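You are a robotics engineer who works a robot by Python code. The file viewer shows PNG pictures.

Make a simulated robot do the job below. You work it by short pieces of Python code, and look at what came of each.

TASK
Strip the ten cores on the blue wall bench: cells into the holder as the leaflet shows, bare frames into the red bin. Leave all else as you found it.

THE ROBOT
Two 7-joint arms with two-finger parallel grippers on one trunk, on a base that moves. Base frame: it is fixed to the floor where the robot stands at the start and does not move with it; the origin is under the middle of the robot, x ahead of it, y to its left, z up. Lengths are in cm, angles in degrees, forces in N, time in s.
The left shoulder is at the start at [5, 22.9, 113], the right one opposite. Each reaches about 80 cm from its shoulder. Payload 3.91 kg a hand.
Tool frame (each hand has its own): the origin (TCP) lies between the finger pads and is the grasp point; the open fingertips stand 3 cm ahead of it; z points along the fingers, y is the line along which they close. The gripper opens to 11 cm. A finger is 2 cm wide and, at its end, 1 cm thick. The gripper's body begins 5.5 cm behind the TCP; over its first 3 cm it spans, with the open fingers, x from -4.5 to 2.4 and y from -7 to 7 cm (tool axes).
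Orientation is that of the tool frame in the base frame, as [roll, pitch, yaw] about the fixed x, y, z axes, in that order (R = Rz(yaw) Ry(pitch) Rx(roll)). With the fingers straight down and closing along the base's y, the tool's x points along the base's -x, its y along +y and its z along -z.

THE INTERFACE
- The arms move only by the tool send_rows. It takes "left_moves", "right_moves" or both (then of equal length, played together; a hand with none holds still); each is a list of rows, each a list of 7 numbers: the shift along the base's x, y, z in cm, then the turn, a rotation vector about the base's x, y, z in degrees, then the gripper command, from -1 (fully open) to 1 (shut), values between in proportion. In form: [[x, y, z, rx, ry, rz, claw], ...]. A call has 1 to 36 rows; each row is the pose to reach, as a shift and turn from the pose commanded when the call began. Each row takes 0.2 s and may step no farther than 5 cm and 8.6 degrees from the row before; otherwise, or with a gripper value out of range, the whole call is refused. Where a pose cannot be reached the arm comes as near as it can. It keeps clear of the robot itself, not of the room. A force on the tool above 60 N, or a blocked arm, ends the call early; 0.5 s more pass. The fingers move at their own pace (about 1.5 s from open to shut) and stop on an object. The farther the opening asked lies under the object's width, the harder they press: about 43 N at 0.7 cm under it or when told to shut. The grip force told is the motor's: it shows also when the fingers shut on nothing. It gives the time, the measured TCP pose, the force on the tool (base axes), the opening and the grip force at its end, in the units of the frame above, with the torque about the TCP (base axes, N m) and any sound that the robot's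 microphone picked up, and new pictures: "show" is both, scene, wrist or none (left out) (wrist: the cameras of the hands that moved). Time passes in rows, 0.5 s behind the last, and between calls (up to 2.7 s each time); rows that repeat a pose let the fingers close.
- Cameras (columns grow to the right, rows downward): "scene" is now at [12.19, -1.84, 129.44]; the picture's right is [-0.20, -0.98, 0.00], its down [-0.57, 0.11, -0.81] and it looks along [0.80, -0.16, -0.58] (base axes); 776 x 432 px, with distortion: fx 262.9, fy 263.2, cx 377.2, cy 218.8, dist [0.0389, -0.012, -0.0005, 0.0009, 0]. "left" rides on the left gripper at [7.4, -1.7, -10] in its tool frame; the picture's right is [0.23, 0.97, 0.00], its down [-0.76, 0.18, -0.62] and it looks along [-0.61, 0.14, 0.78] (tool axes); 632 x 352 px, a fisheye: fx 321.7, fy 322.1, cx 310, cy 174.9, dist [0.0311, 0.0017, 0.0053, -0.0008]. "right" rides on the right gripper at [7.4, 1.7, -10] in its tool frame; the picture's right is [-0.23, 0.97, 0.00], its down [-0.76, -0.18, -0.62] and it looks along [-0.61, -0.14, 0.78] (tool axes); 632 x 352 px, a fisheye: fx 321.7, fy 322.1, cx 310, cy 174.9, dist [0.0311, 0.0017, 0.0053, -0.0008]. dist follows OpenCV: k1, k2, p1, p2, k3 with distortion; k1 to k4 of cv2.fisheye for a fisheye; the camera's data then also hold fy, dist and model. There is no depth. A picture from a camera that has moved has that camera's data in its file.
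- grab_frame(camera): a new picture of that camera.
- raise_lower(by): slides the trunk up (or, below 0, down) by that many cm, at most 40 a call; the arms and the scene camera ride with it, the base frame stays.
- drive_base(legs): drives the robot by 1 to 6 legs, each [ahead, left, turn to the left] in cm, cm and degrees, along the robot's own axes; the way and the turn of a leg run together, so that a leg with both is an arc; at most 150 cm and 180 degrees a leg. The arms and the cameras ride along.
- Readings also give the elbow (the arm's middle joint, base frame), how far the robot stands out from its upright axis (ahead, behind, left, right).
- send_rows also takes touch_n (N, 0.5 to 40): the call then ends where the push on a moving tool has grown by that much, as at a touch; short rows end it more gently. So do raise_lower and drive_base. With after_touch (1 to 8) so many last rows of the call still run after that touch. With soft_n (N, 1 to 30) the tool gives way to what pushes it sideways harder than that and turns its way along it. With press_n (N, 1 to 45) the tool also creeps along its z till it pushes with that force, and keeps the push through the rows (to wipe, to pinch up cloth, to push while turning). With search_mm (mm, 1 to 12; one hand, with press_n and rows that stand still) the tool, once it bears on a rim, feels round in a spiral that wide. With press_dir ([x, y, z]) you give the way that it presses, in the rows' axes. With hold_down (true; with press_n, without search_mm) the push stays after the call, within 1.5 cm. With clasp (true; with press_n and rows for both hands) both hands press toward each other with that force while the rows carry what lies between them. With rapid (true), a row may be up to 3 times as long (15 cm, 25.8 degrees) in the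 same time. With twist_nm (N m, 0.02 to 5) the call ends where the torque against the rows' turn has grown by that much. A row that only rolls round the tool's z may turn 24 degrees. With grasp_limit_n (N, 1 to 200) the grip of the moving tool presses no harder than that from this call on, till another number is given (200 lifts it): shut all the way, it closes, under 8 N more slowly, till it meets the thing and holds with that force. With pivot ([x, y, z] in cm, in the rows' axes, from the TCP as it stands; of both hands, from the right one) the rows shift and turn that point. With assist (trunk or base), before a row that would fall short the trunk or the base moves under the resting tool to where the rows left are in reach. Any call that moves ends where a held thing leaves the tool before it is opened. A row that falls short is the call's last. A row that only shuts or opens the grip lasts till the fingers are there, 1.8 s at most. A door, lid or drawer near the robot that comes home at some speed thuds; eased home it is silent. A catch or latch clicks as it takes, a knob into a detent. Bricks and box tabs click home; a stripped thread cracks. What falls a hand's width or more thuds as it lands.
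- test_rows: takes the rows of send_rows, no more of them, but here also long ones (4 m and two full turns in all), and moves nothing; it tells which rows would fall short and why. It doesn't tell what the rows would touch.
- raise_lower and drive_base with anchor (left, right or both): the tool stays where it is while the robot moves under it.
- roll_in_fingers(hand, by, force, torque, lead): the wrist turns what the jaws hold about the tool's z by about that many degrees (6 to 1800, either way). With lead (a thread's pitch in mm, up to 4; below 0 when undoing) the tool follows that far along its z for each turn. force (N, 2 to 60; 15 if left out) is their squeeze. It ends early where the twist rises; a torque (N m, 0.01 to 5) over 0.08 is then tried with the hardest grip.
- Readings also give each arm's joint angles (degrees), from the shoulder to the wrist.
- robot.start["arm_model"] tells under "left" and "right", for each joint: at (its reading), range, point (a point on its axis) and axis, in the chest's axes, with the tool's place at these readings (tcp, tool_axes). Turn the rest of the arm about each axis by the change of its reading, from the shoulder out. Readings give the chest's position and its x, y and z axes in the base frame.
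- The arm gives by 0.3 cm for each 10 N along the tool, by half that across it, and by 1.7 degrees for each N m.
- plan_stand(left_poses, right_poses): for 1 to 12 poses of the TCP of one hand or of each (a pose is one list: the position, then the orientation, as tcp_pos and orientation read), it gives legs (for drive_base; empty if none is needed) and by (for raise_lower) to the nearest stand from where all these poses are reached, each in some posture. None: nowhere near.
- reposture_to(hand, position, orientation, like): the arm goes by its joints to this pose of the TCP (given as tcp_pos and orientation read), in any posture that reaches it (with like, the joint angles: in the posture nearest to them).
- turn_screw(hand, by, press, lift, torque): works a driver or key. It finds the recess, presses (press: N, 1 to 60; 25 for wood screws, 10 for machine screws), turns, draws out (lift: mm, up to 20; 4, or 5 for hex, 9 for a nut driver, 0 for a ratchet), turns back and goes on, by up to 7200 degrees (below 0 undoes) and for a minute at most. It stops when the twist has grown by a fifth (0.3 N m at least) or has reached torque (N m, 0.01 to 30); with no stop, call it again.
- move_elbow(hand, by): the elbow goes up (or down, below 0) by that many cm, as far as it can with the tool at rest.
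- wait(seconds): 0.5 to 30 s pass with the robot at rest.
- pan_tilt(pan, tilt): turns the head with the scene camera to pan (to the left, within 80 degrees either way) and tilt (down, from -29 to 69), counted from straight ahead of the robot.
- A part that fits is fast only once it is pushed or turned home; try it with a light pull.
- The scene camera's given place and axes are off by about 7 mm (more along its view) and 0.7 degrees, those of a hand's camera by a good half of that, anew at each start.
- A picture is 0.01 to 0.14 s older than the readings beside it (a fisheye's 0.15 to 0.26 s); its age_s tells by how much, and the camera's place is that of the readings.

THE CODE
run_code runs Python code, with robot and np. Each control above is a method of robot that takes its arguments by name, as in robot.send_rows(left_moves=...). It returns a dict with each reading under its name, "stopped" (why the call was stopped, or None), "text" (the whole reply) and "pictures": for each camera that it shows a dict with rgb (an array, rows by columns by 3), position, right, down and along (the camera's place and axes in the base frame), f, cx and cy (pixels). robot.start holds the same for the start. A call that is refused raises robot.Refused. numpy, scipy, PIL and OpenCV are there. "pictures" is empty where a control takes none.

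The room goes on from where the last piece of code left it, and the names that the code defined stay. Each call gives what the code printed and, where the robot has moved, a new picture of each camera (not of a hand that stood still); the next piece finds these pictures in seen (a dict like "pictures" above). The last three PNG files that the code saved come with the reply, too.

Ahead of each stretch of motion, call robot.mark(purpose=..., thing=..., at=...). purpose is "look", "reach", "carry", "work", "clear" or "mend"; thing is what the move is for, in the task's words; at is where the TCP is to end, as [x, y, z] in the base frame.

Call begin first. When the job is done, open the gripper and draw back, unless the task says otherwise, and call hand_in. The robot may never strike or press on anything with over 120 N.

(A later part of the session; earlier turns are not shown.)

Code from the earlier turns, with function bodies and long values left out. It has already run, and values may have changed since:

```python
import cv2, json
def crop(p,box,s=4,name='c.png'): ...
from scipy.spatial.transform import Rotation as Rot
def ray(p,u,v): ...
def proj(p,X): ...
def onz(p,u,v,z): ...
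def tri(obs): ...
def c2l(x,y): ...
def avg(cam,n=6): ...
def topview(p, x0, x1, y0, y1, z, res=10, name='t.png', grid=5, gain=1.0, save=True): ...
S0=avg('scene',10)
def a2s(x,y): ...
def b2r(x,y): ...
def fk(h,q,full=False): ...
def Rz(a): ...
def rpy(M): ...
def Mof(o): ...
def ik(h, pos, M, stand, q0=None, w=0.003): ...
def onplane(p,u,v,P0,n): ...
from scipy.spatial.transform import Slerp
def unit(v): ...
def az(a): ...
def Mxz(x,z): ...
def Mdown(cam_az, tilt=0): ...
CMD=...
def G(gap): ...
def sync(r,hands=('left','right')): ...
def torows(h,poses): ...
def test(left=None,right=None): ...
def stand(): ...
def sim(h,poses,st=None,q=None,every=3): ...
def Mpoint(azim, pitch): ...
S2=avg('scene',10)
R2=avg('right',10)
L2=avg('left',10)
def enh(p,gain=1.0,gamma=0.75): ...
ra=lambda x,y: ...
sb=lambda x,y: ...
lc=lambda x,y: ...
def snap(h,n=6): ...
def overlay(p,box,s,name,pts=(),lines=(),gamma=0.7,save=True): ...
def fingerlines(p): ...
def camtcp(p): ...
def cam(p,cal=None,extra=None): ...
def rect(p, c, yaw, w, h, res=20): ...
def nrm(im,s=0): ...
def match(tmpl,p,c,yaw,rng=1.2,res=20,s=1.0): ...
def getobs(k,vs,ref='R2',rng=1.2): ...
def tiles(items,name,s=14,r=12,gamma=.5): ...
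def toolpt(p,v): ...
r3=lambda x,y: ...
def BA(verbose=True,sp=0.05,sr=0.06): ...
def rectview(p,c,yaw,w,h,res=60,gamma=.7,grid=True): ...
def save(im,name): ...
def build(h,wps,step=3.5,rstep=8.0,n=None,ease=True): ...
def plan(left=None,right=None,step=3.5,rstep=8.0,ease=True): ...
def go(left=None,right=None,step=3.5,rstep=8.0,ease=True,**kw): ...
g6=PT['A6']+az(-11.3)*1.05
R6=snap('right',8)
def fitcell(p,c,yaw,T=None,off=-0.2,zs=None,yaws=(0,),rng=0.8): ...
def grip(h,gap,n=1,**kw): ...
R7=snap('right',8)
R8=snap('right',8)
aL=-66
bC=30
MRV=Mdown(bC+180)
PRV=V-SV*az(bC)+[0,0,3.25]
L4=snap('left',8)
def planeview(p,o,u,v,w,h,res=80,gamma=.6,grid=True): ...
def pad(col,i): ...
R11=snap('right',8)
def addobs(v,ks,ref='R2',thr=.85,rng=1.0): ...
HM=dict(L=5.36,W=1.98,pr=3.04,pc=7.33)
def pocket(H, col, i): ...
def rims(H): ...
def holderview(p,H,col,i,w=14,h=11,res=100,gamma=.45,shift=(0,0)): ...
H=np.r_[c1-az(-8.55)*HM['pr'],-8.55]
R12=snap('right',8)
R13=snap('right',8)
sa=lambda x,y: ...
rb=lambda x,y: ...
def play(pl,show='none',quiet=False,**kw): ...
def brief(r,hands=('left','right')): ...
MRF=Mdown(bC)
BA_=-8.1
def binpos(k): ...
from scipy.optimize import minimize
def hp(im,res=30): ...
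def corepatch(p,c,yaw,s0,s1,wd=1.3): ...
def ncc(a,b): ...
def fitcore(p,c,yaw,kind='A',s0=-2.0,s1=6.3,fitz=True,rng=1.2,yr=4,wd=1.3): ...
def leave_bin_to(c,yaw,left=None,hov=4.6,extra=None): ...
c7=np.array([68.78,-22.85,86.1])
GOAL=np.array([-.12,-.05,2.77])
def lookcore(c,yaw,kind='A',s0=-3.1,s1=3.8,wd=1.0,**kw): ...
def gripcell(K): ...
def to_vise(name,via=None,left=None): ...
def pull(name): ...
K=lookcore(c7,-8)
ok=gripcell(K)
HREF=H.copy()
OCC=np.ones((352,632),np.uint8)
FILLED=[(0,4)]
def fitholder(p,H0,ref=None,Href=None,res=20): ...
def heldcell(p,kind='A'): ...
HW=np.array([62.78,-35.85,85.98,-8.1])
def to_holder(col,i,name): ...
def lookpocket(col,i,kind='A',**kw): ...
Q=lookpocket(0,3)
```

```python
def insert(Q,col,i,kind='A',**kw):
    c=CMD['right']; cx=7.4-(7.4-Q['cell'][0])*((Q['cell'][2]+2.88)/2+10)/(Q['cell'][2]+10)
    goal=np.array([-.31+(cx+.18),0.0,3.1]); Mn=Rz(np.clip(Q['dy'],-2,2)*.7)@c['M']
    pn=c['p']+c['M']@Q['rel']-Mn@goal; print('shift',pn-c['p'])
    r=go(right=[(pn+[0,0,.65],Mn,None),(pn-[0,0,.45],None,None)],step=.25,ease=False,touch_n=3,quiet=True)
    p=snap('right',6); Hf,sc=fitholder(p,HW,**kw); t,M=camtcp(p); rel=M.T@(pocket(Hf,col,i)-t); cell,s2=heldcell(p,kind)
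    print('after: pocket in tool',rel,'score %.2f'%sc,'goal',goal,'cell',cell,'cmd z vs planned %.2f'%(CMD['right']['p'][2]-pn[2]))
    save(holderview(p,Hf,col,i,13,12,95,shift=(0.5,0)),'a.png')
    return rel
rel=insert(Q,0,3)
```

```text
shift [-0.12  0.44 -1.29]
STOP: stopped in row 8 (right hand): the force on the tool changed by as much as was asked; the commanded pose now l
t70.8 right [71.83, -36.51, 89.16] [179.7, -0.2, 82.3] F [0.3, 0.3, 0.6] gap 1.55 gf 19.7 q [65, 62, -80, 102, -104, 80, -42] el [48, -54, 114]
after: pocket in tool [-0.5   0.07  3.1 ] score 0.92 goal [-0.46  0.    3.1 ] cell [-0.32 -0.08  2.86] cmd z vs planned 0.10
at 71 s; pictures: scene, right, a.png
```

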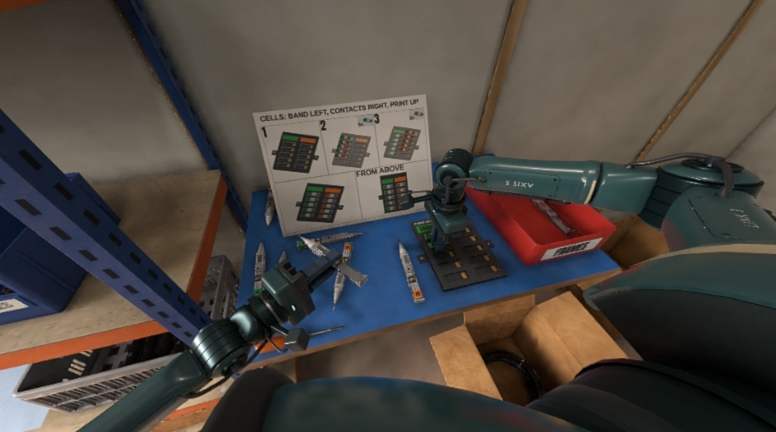

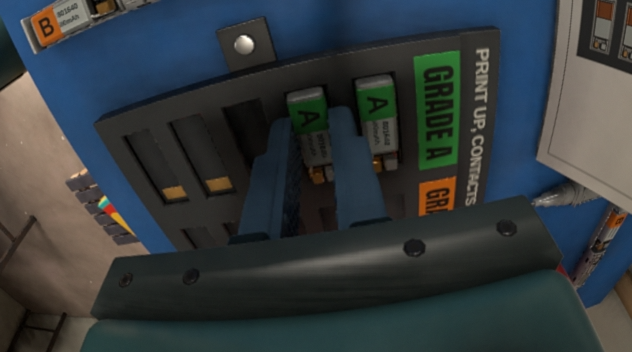

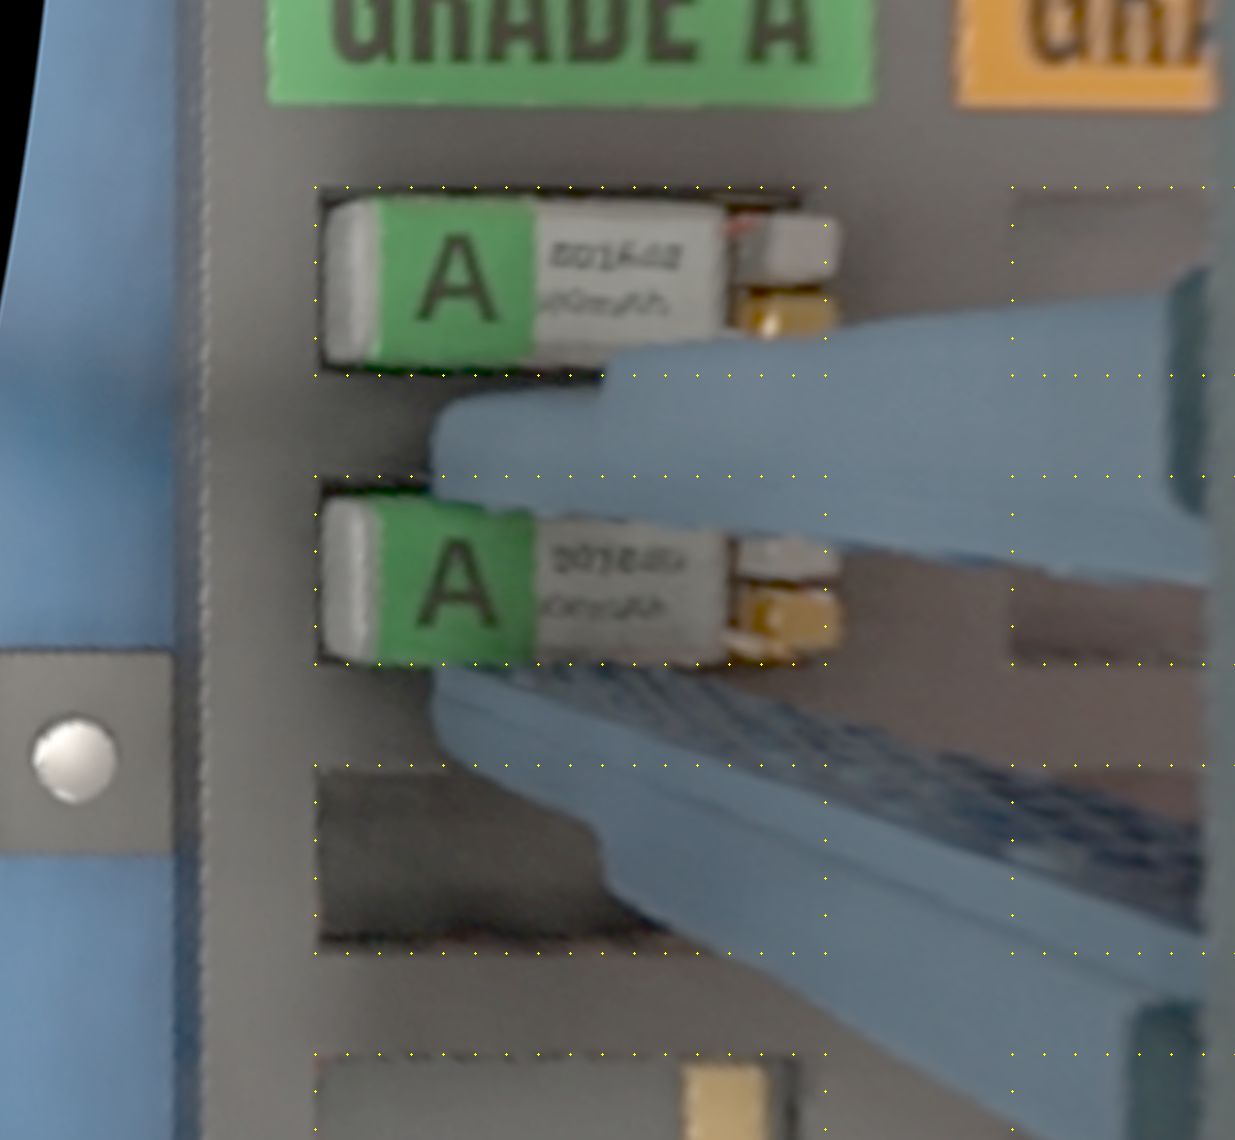

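```python
PRF=np.array([64.82,-13.2,99.05])
def fetch_frame(k,name,left_after=None):
    p=CMD['right']['p'].copy()
    robot.mark(purpose='clear',thing='cell in the holder',at=(p+[0,0,2]).tolist())
    grip('right',2.15,1,quiet=True)
    robot.mark(purpose='reach',thing='bare frame of the '+name,at=PRF.tolist())
    w=[(p+[0,0,1.6],None,None),(p+[-1,5,9],Mdown(68),G(3.3)),(PRF+[0,-4,4.2],Mdown(bC+6),None),(PRF+[0,0,2.8],MRF,None),(PRF,None,None)]
    go(right=w,ease=False,quiet=True)
    r=grip('right',0,1,grasp_limit_n=22)
    assert 1.8<r['right_finger_gap']<2.1
    b=binpos(k); robot.mark(purpose='carry',thing='bare frame into the red bin',at=b.tolist())
    grip('left',3.4,1,quiet=True)
    p=CMD['right']['p'].copy()
    w=[(p+az(aL)*4.5,None,None),(np.r_[b[:2],98.5]+[0,4,0],Mdown(BA_),None),(np.r_[b[:2],95.5],None,None),(b+[0,0,.9],None,None)]
    go(right=w,left=left_after,ease=False,quiet=True)
    p=CMD['right']['p'].copy()
    return go(right=[(p-[0,0,1.5],None,None)],step=.4,ease=False,touch_n=3)
FILLED.append((0,3))
r=fetch_frame(1,'second core')
S4=avg('scene',8);S4['hand']='scene'
s0=lambda x,y:(cam(S0),320+x/8-.5,90+y/8-.5); s2=lambda x,y:(cam(S2),245+x/7-.5,85+y/7-.5); l4=lambda x,y:(cam(L4),150+x/4-.5,y/4-.5)
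print('TL',tri([s0(69,73),s2(50,186)]),'BL',tri([s0(117,828),s2(268,1062)]),onz(*s2(268,1062),84.95))
print('TR',tri([s0(1098,40),s2(1267,55),l4(276,218)]),'BR',tri([s0(1100,783),s2(1331,861),l4(915,115)]),onz(*s2(1331,861),84.95))
crop(enh(S4),(230,85,630,290),3.6,'a.png')
```

```text
t74.9 right [64.9, -13.16, 98.97] [179.4, -0.1, 29.7] F [1.1, -4.9, 1.0] gap 1.96 gf 19.6 q [78, 33, -82, 118, -99, 96, 54] el [60, -42, 115]
STOP: stopped in row 5 (right hand): the force on the tool changed by as much as was asked; the commanded pose now l
t82.4 right [65.39, -65.57, 88.38] [179.7, -0.1, -8.1] F [0.9, 0.9, 1.1] gap 1.97 gf 19.0 q [58, 82, -78, 72, -88, 70, -3] el [38, -58, 118]
TL (array([104.07,  -4.33, 111.47]), [array([0.1, 0. ]), array([-0.2, -0. ])]) BL (array([90.06, -2.36, 85.19]), [array([-0.1, -0. ]), array([0.2, 0. ])]) [90.32 -2.29 84.95]
TR (array([ 98.41, -45.25, 111.68]), [array([-0.5, -0. ]), array([-0. , -0.5]), array([ 0.8, -0.9])]) BR (array([ 84.28, -43.68,  85.47]), [array([-0.2, -0. ]), array([-0.2, -0.5]), array([ 0.9, -0.8])]) [ 84.55 -43.98  84.95]
at 82 s; pictures: scene, right, left, a.png
```

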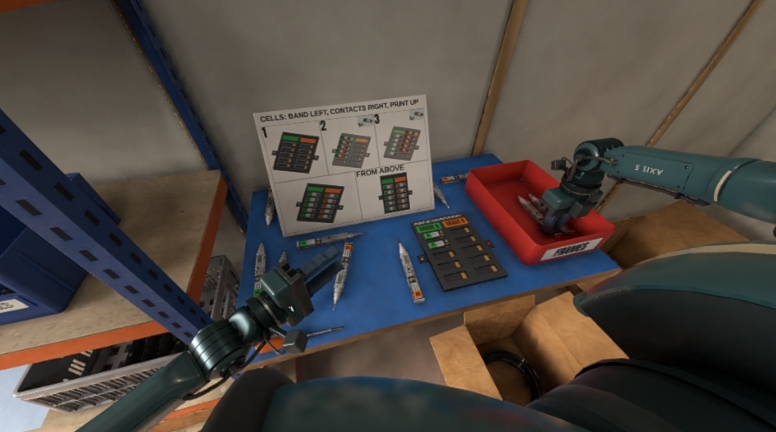

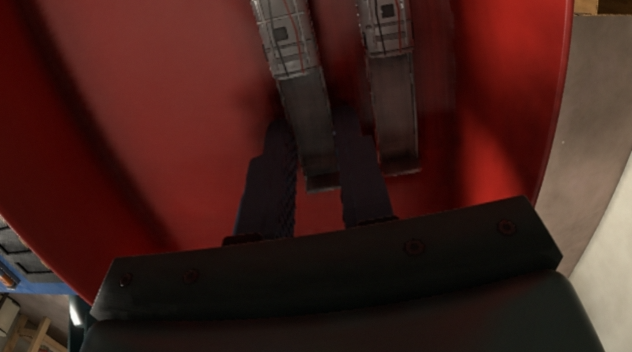

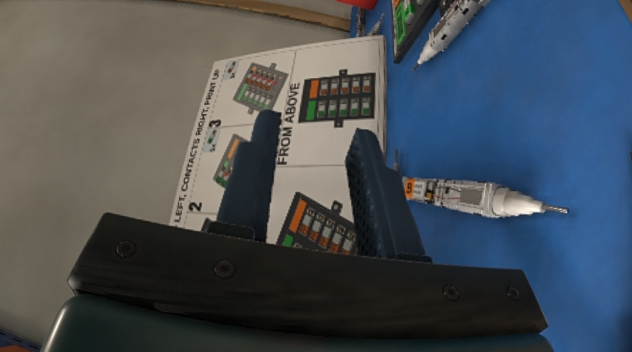

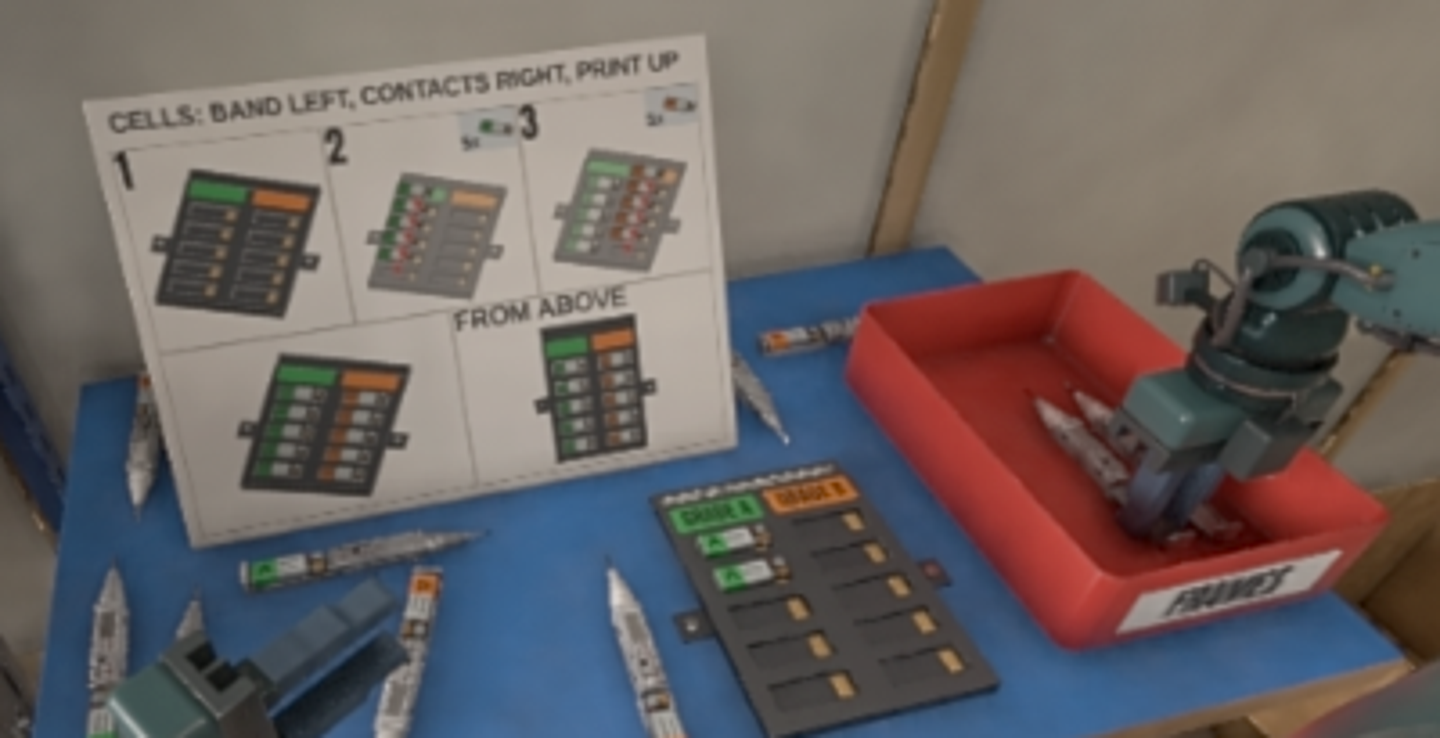

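```python
PRF=np.array([64.85,-13.38,99.05])
c4,y4,sc=fitcore(S2,[85.05,-7.95,86.1],-98,s0=-2.5,s1=6,wd=1.8,fitz=False); print(c4,y4,sc)
c2,y2,sc=fitcore(R2,[76.6,4.7,86.1],-8,s0=-2.5,s1=6,wd=1.3,fitz=False); print(c2,y2,sc)
save(np.vstack([rectview(S2,c4+az(y4)*6,y4,20,5,60),rectview(R2,c2+az(y2)*6,y2,20,5,60)]),'b.png')
robot.mark(purpose='reach',thing='green cell of the third core',at=[c4[0],c4[1],88.85])
grip('right',2.7,1,quiet=True)
p=CMD['right']['p'].copy(); a1=y4+180; tgt=np.r_[c4[:2],90.7]
w=[(np.r_[p[:2],97.],None,None),([72,-42,99],Mdown(35),G(2.8)),(tgt+[-2.5,-5,6],Mdown(a1-6),None),(tgt+[0,0,2],Mdown(a1),None),(tgt,None,None)]
sim('right',plan(right=w)['right'],every=4)
r=go(right=w)
K=lookcore(c4,y4)
```

```text
[85.04 -7.78 86.1 ] -95.3967411719555 0.5596182346343994
[76.79  4.52 86.1 ] -4.567412063069754 0.6514978408813477
0 [ 65.46 -65.64  90.11] [ 59.  83. -76.  73. -88.  73.  -3.] err 0.00 elbow [ 37.73 -58.07 117.91]
4 [ 67.3  -58.98  97.56] [ 67.  85. -71.  88. -92.  85.  -2.] err 0.00 elbow [ 37.35 -58.2  119.03]
8 [ 70.98 -45.7   98.69] [ 70.  73. -71. 100. -96.  91.  -3.] err 0.00 elbow [ 43.   -56.7  117.31]
12 [ 75.37 -32.65  98.26] [ 73.  54. -73.  98. -99.  95.  -6.] err 0.00 elbow [ 51.99 -51.43 115.18]
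16 [ 80.05 -19.68  97.24] [  76.   31.  -77.   84. -102.   95.  -17.] err 0.00 elbow [ 59.78 -41.8  114.26]
20 [84.89 -8.08 92.94] [  77.    6.  -81.   54. -105.   88.  -37.] err 0.00 elbow [ 63.14 -28.78 113.42]
23 [85.04 -7.78 90.7 ] [  75.    4.  -82.   51. -106.   86.  -39.] err 0.00 elbow [ 62.93 -27.97 112.47]
t88.0 right [85.07, -7.78, 90.78] [179.7, -0.1, 84.8] F [0.7, -0.9, -1.3] gap 2.74 gf 0.0 q [75, 5, -81, 52, -107, 86, -38] el [63, -28, 112]
core [84.91 -7.83 85.7 ] yaw -99.19 score 0.90 tool [ 0.02 -0.09  5.06] dyaw -4.05 cmd [85.04 -7.78 90.72]
at 88 s; pictures: scene, right, b.png, a.png
```

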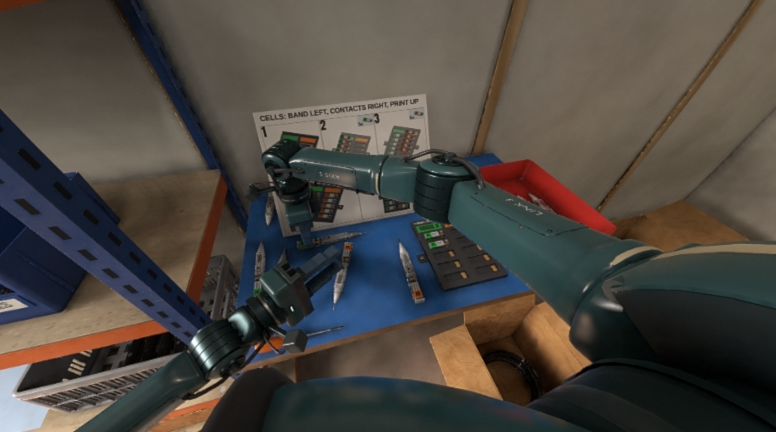

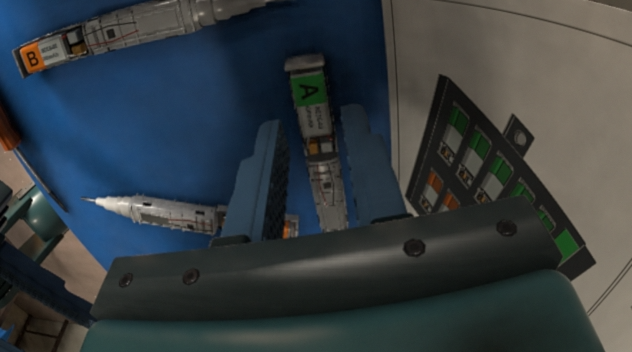

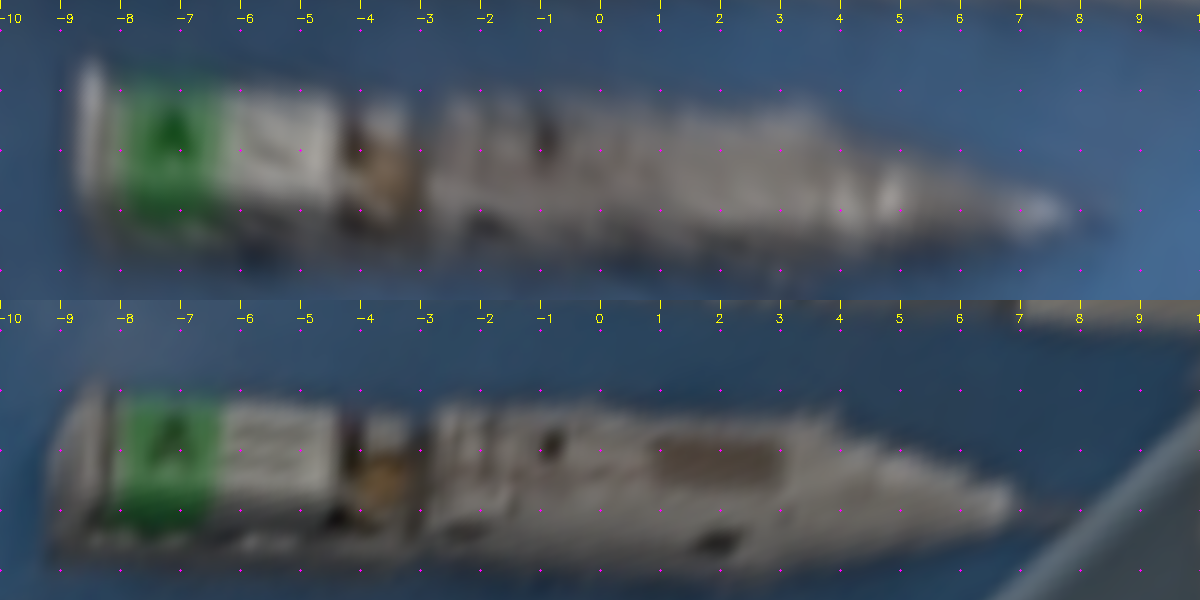

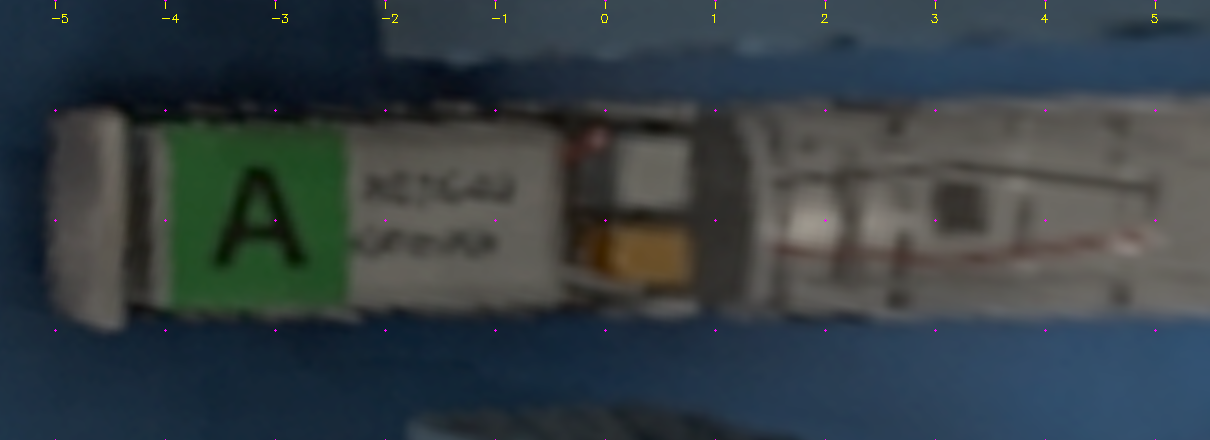

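```python
t,M=camtcp(K['p'])
for s0,s1,wd in((-2.2,3.0,1.3),(-2.2,3.8,1.2),(-3.1,3.8,1.0),(-2.2,6.3,1.3),(-2.2,7.5,1.3)):
    cc,yy,sc=fitcore(K['p'],K['c'],-98.6,s0=s0,s1=s1,wd=wd); print((s0,s1,wd),round(yy,2),round(sc,2),'tool',M.T@(cc-t))
print(t,rpy(M))
```

```text
(-2.2, 3.0, 1.3) -99.08 0.9 tool [ 0.04 -0.08  5.02]
(-2.2, 3.8, 1.2) -99.19 0.9 tool [ 0.03 -0.08  5.04]
(-3.1, 3.8, 1.0) -99.22 0.9 tool [ 0.02 -0.09  5.06]
(-2.2, 6.3, 1.3) -98.23 0.83 tool [ 0.02 -0.09  5.06]
(-2.2, 7.5, 1.3) -98.16 0.81 tool [ 0.03 -0.09  5.05]
[84.97 -7.86 90.76] [179.69  -0.07  84.85]
at 88 s; pictures: none, as the robot has not moved
```

```python
K['dy']+=0.55
ok=gripcell(K); print(heldcell(snap('right',4))); assert ok
p=CMD['right']['p'].copy()
r=to_vise('third core',via=[(p+[-3,-3,10],Mdown(81+12),None),([71.5,-20,99.75],Mdown(150),None)])
r=pull('green cell')
```

```text
t90.0 right [85.09, -7.73, 88.5] [179.7, -0.3, 81.1] F [1.0, 0.5, 0.2] gap 1.9 gf 20.3 q [73, 4, -82, 50, -108, 84, -36] el [63, -27, 111]
(array([ 0.03, -0.05,  2.54]), np.float64(0.9065977334976196))
Traceback (most recent call last):
  File "code56", line 3, in <module>
    ok=gripcell(K); print(heldcell(snap('right',4))); assert ok
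                                                             ^^
AssertionError
at 90 s; pictures: scene, right
```

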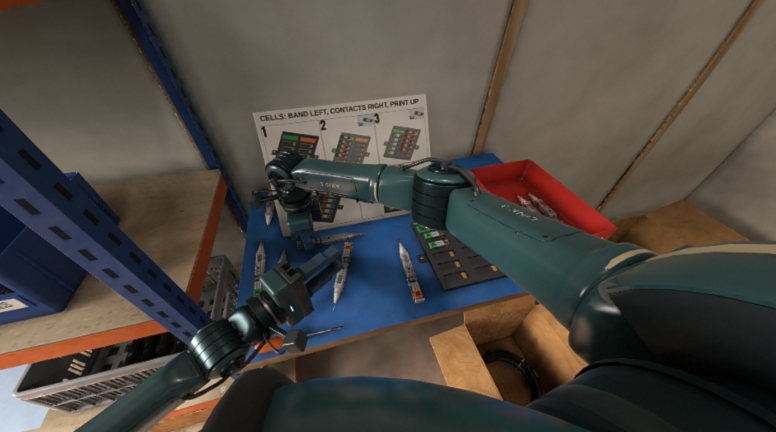

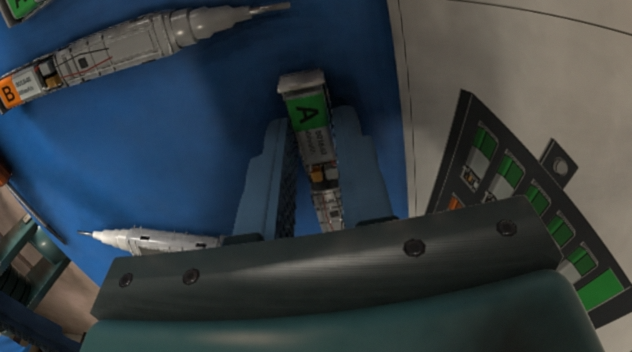

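```python
def build(h,wps,step=3.5,rstep=8.0,n=None,ease=True):
    c=CMD[h]; Ps=[c['p']];Ms=[c['M']];Gs=[c['g']]
    for w in wps:
        Ps.append(Ps[-1] if w[0] is None else np.array(w[0],float)); Ms.append(Ms[-1] if w[1] is None else w[1]); Gs.append(Gs[-1] if (len(w)<3 or w[2] is None) else w[2])
    cost=[max(np.linalg.norm(Ps[i+1]-Ps[i])/step,np.degrees(Rot.from_matrix(Ms[i+1]@Ms[i].T).magnitude())/rstep,abs(Gs[i+1]-Gs[i])/0.25,1e-3) for i in range(len(wps))]
    T=np.r_[0,np.cumsum(cost)]
    tail=([.55,.2,.04,.005] if T[-1]>3 else [.5,.12,.01]) if ease else [.5]
    N=max(int(np.ceil(T[-1]-.5-sum(tail))),0)+1+len(tail)
    if n: N=max(N,n)
    w=np.ones(N); w[0]=.5; w[-len(tail):]=tail; ts=np.minimum(np.cumsum(w)/w.sum()*T[-1],T[-1])
    sl=Slerp(T,Rot.from_matrix(Ms)); Ps=np.array(Ps)
    return [(np.array([np.interp(t,T,Ps[:,k]) for k in range(3)]),sl(t).as_matrix(),float(np.interp(t,T,Gs))) for t in ts]
def relcore(kind='A',s0=-3.1,s1=3.8,wd=1.0):
    p=snap('right',6); t,M=camtcp(p); c,y,sc=fitcore(p,t+M@GOAL,rpy(M)[2]-180,kind,s0=s0,s1=s1,wd=wd,yr=2,rng=.7); return M.T@(c-t),sc
def gripcell(K,kind='A'):
    c=CMD['right']; Mn=Rz(K['dy'])@c['M']; pn=c['p']+c['M']@K['rel']-Mn@(GOAL+[0,0,.15])
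    go(right=[(pn+[0,0,.8],Mn,None),(pn,None,G(2.45))],step=1.0,quiet=True)
    rel,sc=relcore(kind); print('before closing',rel,round(sc,2))
    c=CMD['right']; d=c['M']@(rel-GOAL); assert sc>.8 and np.abs(d).max()<.6
    r=play({'right':[(c['p']+d,c['M'].copy(),c['g']),(c['p']+d,c['M'].copy(),1.0)]},grasp_limit_n=22)
    print('gripped',relcore(kind,wd=.8))
    return 1.45<r['right_finger_gap']<1.65
print(relcore())
robot.mark(purpose='mend',thing='green cell of the third core',at=(CMD['right']['p']+[0,0,.25]).tolist())
grip('right',2.4,1,quiet=True); c=CMD['right']; pn=c['p']+[0,0,.26]
r=play({'right':[(pn,c['M'].copy(),c['g']),(pn,c['M'].copy(),1.0)]},grasp_limit_n=22)
print(relcore(wd=.8)); assert 1.45<r['right_finger_gap']<1.65
p=CMD['right']['p'].copy()
r=to_vise('third core',via=[(p+[-3,-3,10],Mdown(81+12),None),([71.5,-20,99.75],Mdown(150),None)])
r=pull('green cell')
```

```text
(array([ 0.07, -0.05,  2.46]), np.float64(0.8423990607261658))
t92.1 right [84.99, -7.57, 88.75] [179.7, -0.3, 81.1] F [-1.2, -0.2, 0.6] gap 1.58 gf 20.3 q [73, 4, -82, 50, -108, 84, -36] el [63, -27, 111]
(array([-0.05, -0.05,  2.7 ]), np.float64(0.8606375455856323))
t97.0 right [64.84, -13.22, 99.94] [179.8, -0.3, -150.3] F [-0.6, 0.5, 0.0] gap 1.58 gf 20.6 q [80, 33, -81, 117, -96, 97, -126] el [59, -43, 116]
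t97.8 left [68.31, -9.65, 96.84] [-89.8, 0.0, -155.8] F [0.2, -0.5, 1.6] gap 1.4 gf 43.1 q [30, 35, -67, 112, -151, 1, -78] el [47, 35, 98]
t100.2 right [64.93, -13.39, 102.47] [179.7, -0.3, -150.3] F [0.0, 0.0, -0.7] gap 1.58 gf 20.4 q [82, 33, -79, 118, -92, 99, -126] el [60, -43, 117]
  >> heard: pop
at 100 s; pictures: scene, right, left
```

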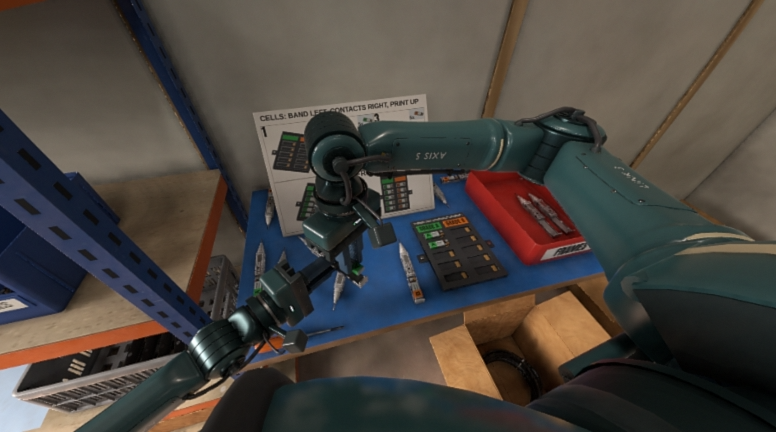

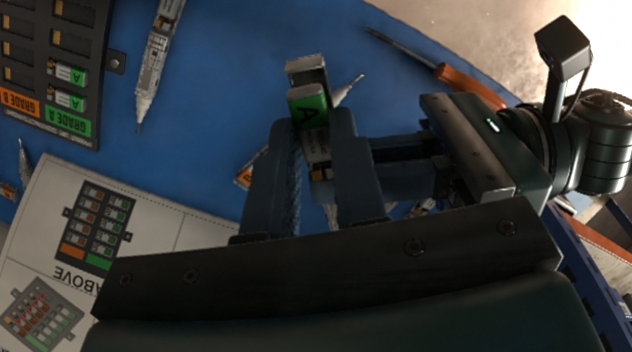

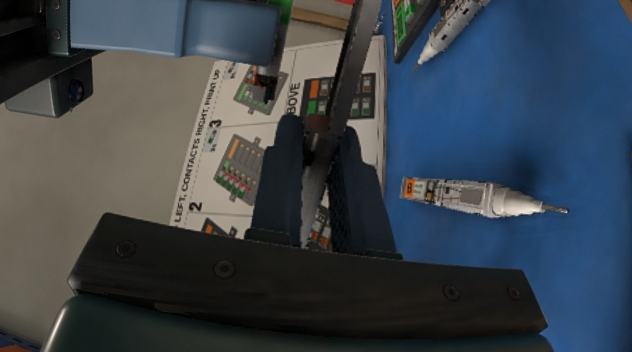

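```python
HW=np.array([62.72,-35.75,85.95,-7.9])
r=to_holder(0,2,'green cell')
Q=lookpocket(0,2)
import shutil; shutil.copy('a.png','b.png')
assert np.abs(Q['rel'][:2]-[-.3,0]).max()<.7 and abs(Q['rel'][2]-4.4)<.5
rel=insert(Q,0,2)
```

```text
t104.7 right [68.87, -36.37, 90.27] [179.9, -0.2, 82.2] F [0.2, -0.2, 0.2] gap 1.58 gf 20.5 q [63, 66, -78, 109, -104, 81, -40] el [46, -55, 114]
holder [ 62.44 -35.88  86.04  -7.92] score 0.82 pocket in tool [-0.28 -0.21  4.26] dyaw -0.15 cell [-0.07 -0.05  2.74] 0.9 cmd [ 68.8  -36.32  90.37]
shift [-0.21 -0.   -1.16]
STOP: stopped in row 6 (right hand): the force on the tool changed by as much as was asked; the commanded pose now l
t106.5 right [68.54, -36.25, 89.36] [179.7, -0.2, 81.9] F [0.7, 1.3, 0.3] gap 1.58 gf 20.5 q [62, 66, -79, 109, -105, 80, -39] el [46, -55, 114]
after: pocket in tool [-0.25  0.12  3.39] score 0.80 goal [-0.24  0.    3.1 ] cell [-0.12 -0.06  2.84] cmd z vs planned 0.14
at 106 s; pictures: scene, right, b.png, a.png
```

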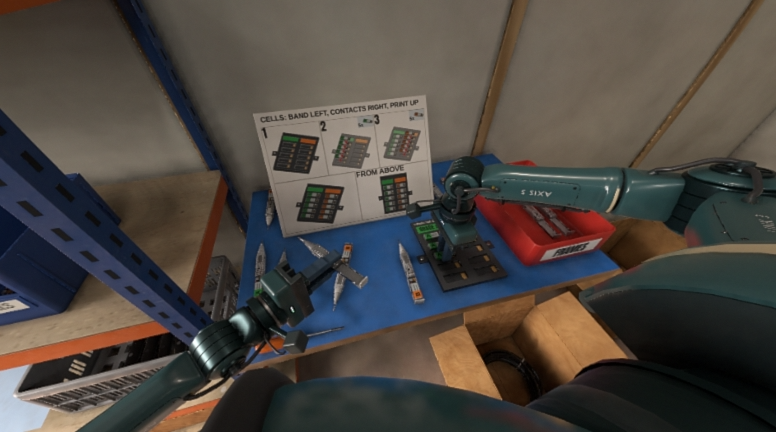

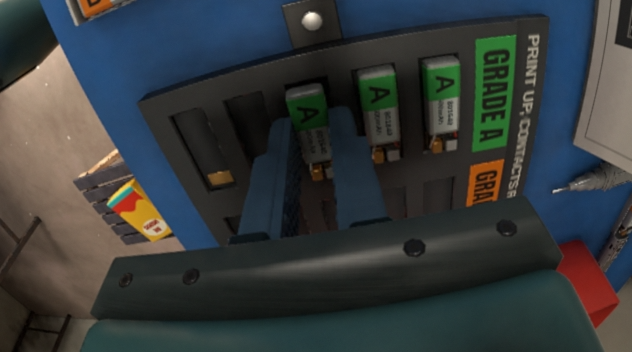

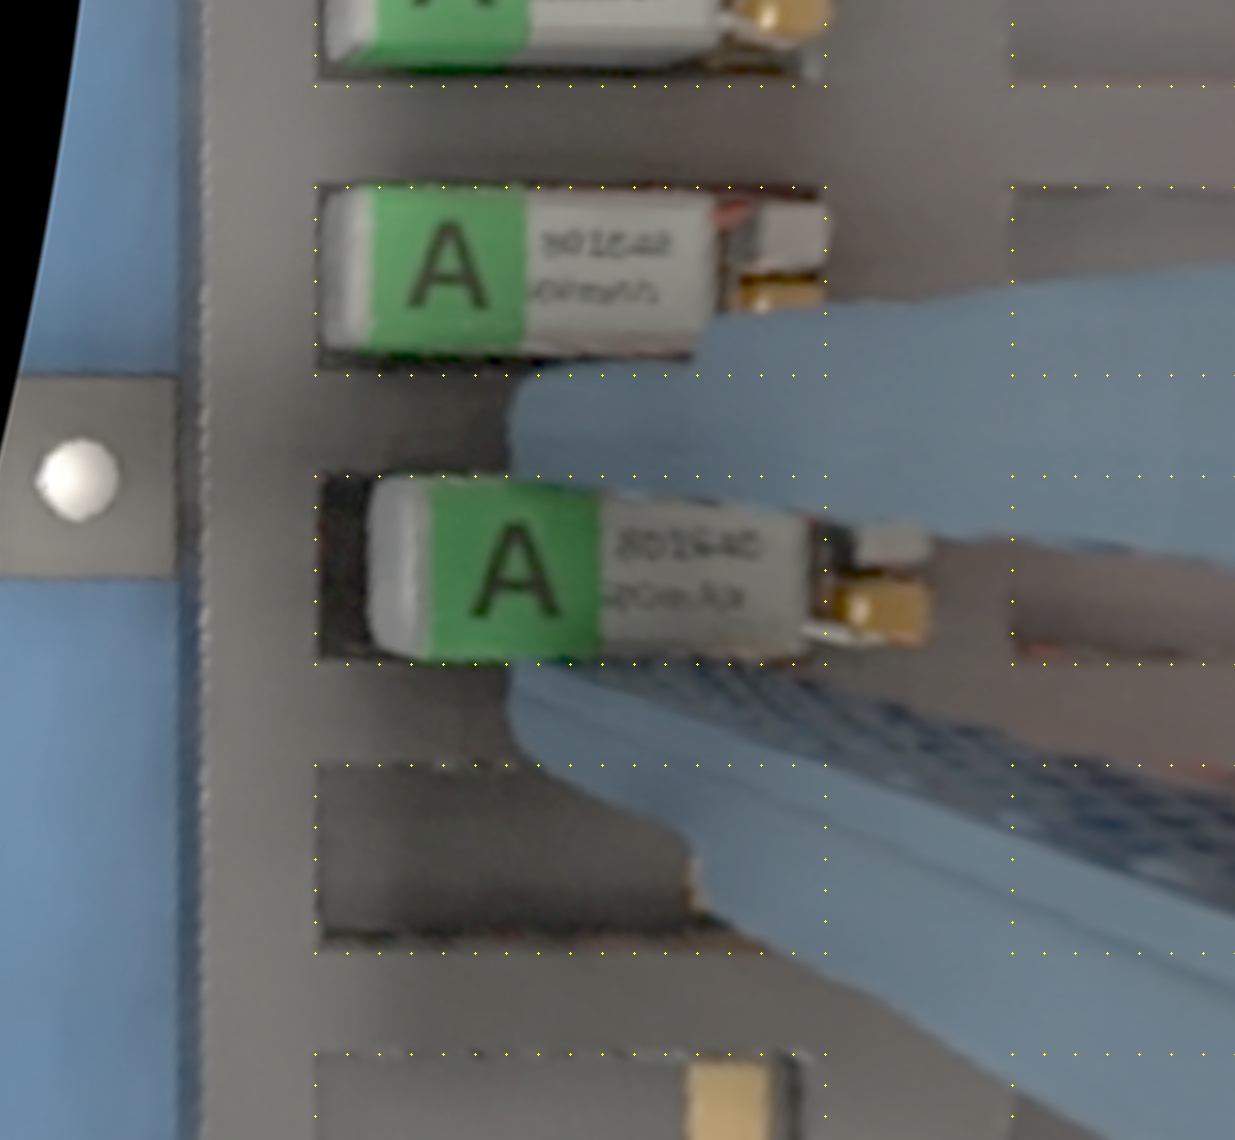

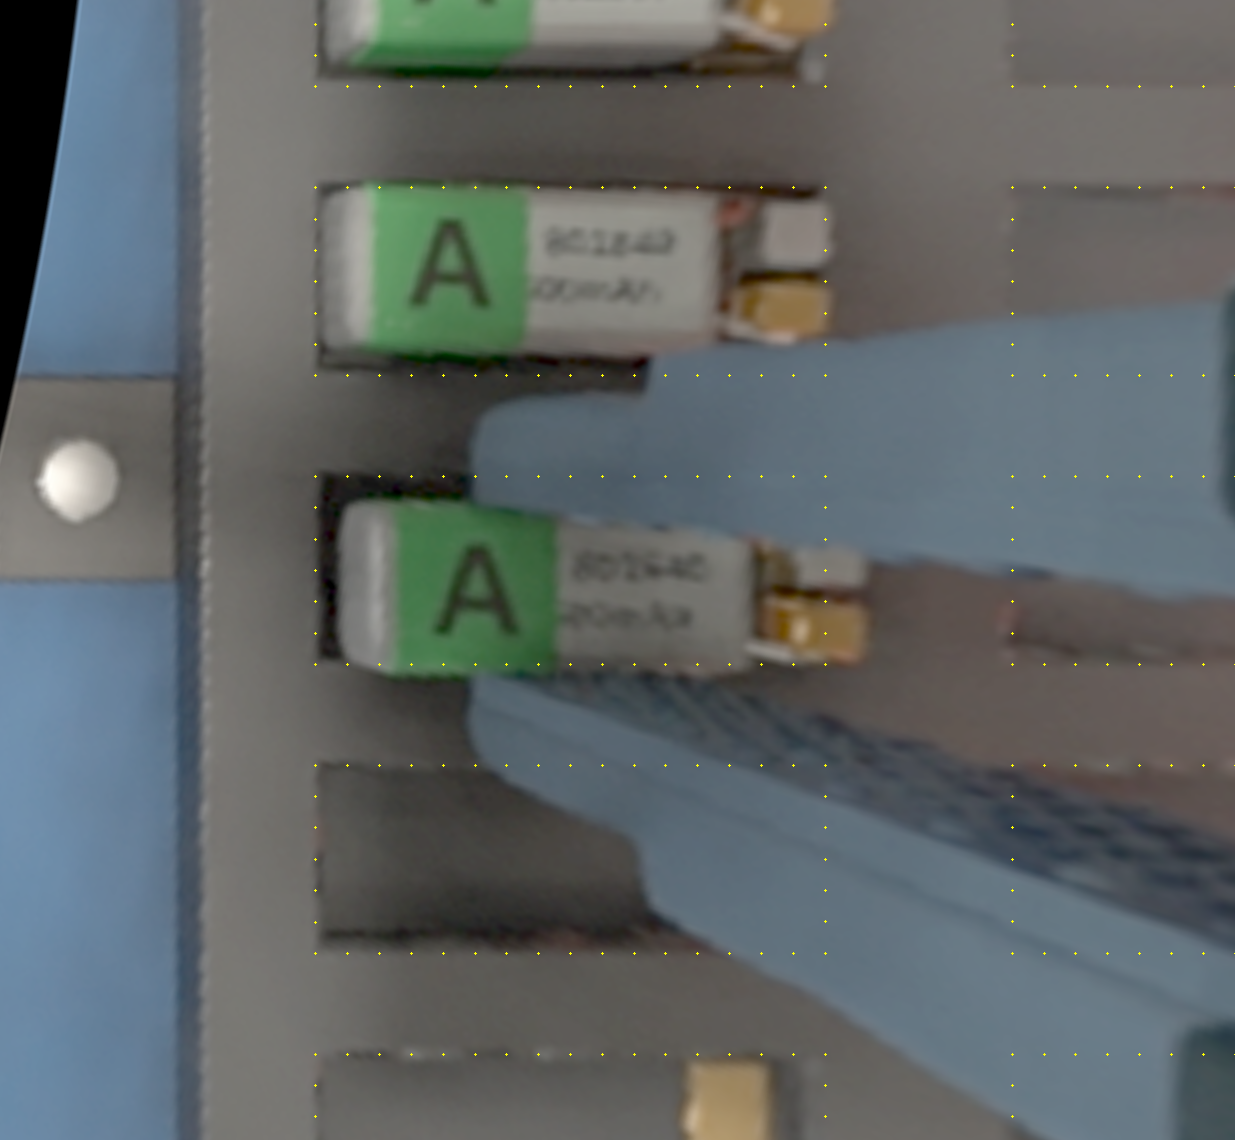

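```python
def recheck(col,i,kind='A',**kw):
    p=snap('right',6); Hf,sc=fitholder(p,HW,**kw); t,M=camtcp(p); rel=M.T@(pocket(Hf,col,i)-t)
    print('pocket in tool',rel,'score %.2f'%sc,'cell',heldcell(p,kind)); save(holderview(p,Hf,col,i,13,12,95,shift=(0.5,0)),'a.png'); return rel
def nudge(dx,dy,col,i,kind='A',**kw):
    c=CMD['right']; pn=c['p']+c['M']@[dx,dy,0]
    r=go(right=[(pn+[0,0,.08],None,None),(pn-[0,0,.7],None,None)],step=.18,ease=False,touch_n=3,quiet=True)
    return recheck(col,i,kind,**kw)
robot.mark(purpose='mend',thing='green cell into the holder',at=(CMD['right']['p']+[.17,0,-.3]).tolist())
rel=nudge(0,.18,0,2)
```

```text
STOP: stopped in row 6 (right hand): the force on the tool changed by as much as was asked; the commanded pose now l
t108.2 right [68.79, -36.28, 89.23] [179.8, -0.2, 81.8] F [-0.4, 0.0, 0.3] gap 1.58 gf 20.7 q [62, 66, -79, 109, -106, 80, -39] el [46, -55, 114]
pocket in tool [-0.27 -0.06  3.1 ] score 0.79 cell (array([-0.13, -0.06,  2.85]), np.float64(0.9212785959243774))
at 108 s; pictures: scene, right, a.png
```

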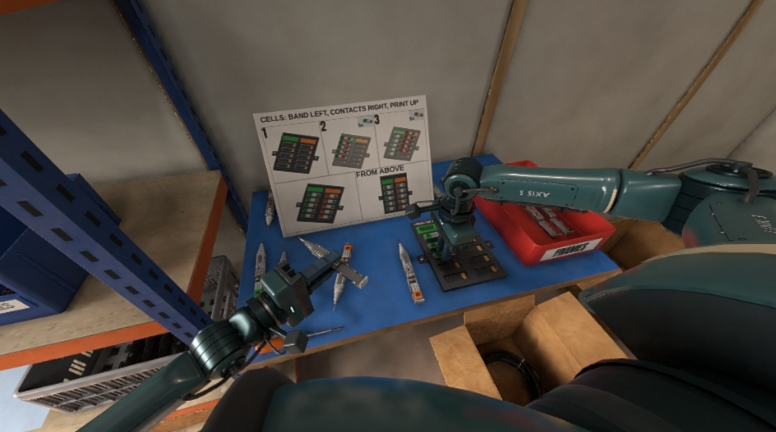

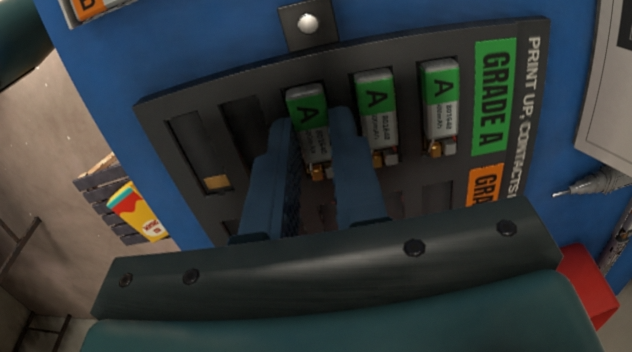

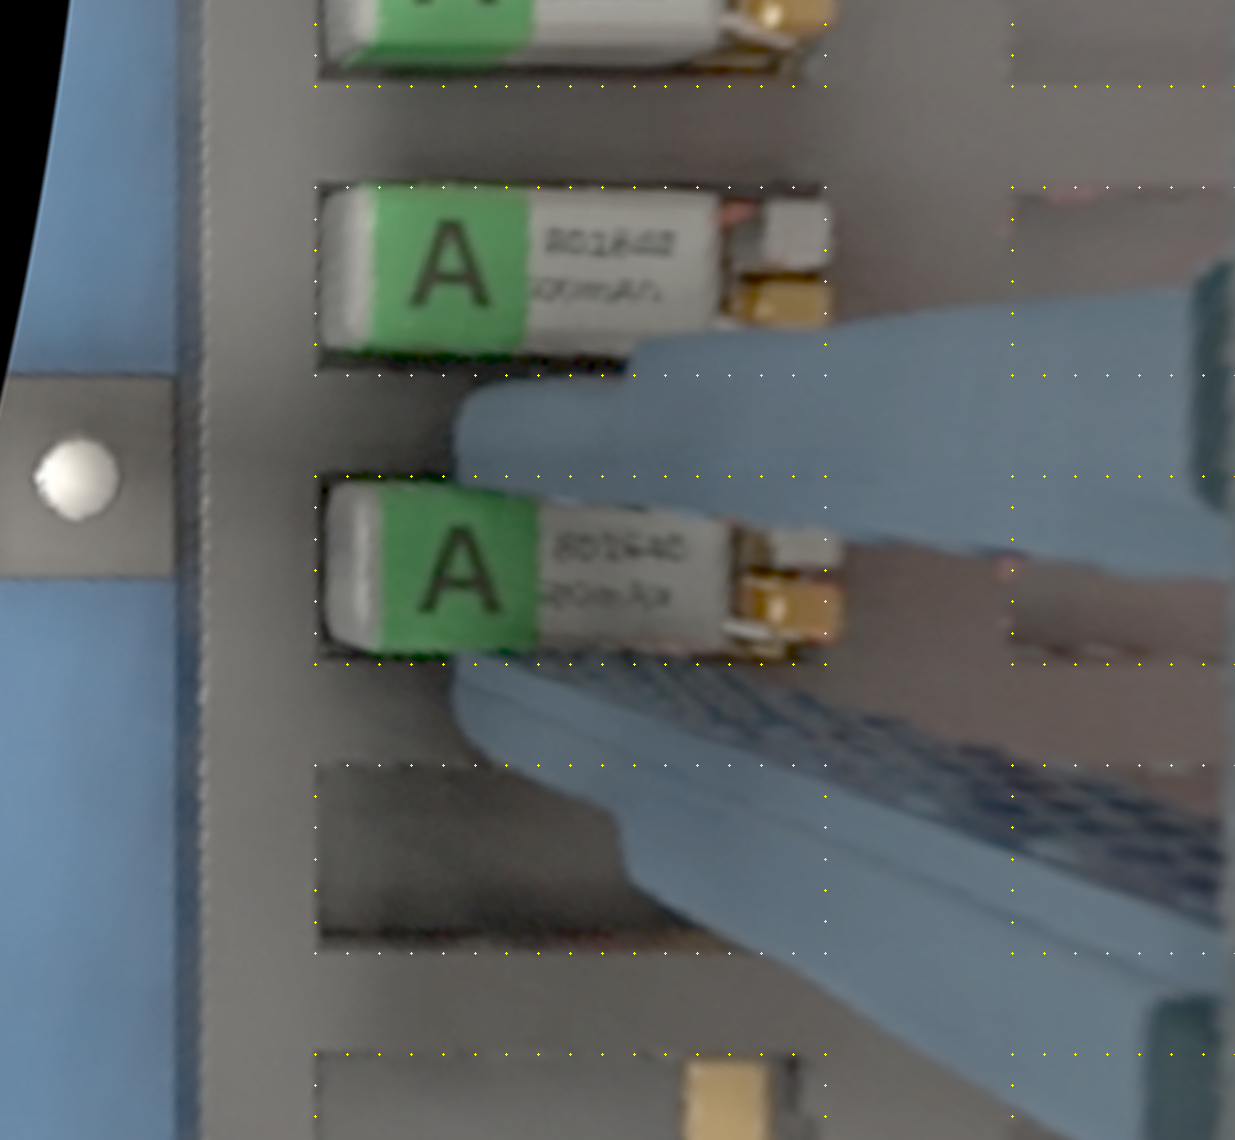

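```python
FILLED.append((0,2))
def insert(Q,col,i,kind='A',gy=-.1,**kw):
    c=CMD['right']; cx=7.4-(7.4-Q['cell'][0])*((Q['cell'][2]+2.88)/2+10)/(Q['cell'][2]+10)
    goal=np.array([-.31+(cx+.18),gy,3.1]); Mn=Rz(np.clip(Q['dy'],-2,2)*.7)@c['M']
    pn=c['p']+c['M']@Q['rel']-Mn@goal; print('shift',pn-c['p'],'goal',goal)
    r=go(right=[(pn+[0,0,.7],Mn,None),(pn-[0,0,.45],None,None)],step=.25,ease=False,touch_n=3,quiet=True)
    return recheck(col,i,kind,**kw)
q=cam(R2); t,M=camtcp(R2)
for uv in[(527,196),(110,257)]: print('rail corner',M.T@(onplane(q,*uv,t+M@[0,0,-5.5],M[:,2])-t))
for uv in[(560,272),(88,322)]: print('housing',M.T@(onplane(q,*uv,t+M@[0,0,-7.5],M[:,2])-t),M.T@(onplane(q,*uv,t+M@[2.4,0,0],M[:,0])-t))
crop(enh(S2),(0,60,300,340),4,'a.png')
crop(enh(L2),(280,20,480,270),4,'b.png')
crop(enh(R2),(480,0,632,270),4,'c.png')
```

```text
rail corner [ 2.26  5.45 -5.5 ]
rail corner [ 2.37 -5.36 -5.5 ]
housing [ 2.15  5.25 -7.5 ] [ 2.4   5.09 -7.62]
housing [ 2.22 -5.28 -7.5 ] [ 2.4  -5.05 -7.59]
at 108 s; pictures: a.png, b.png, c.png
```

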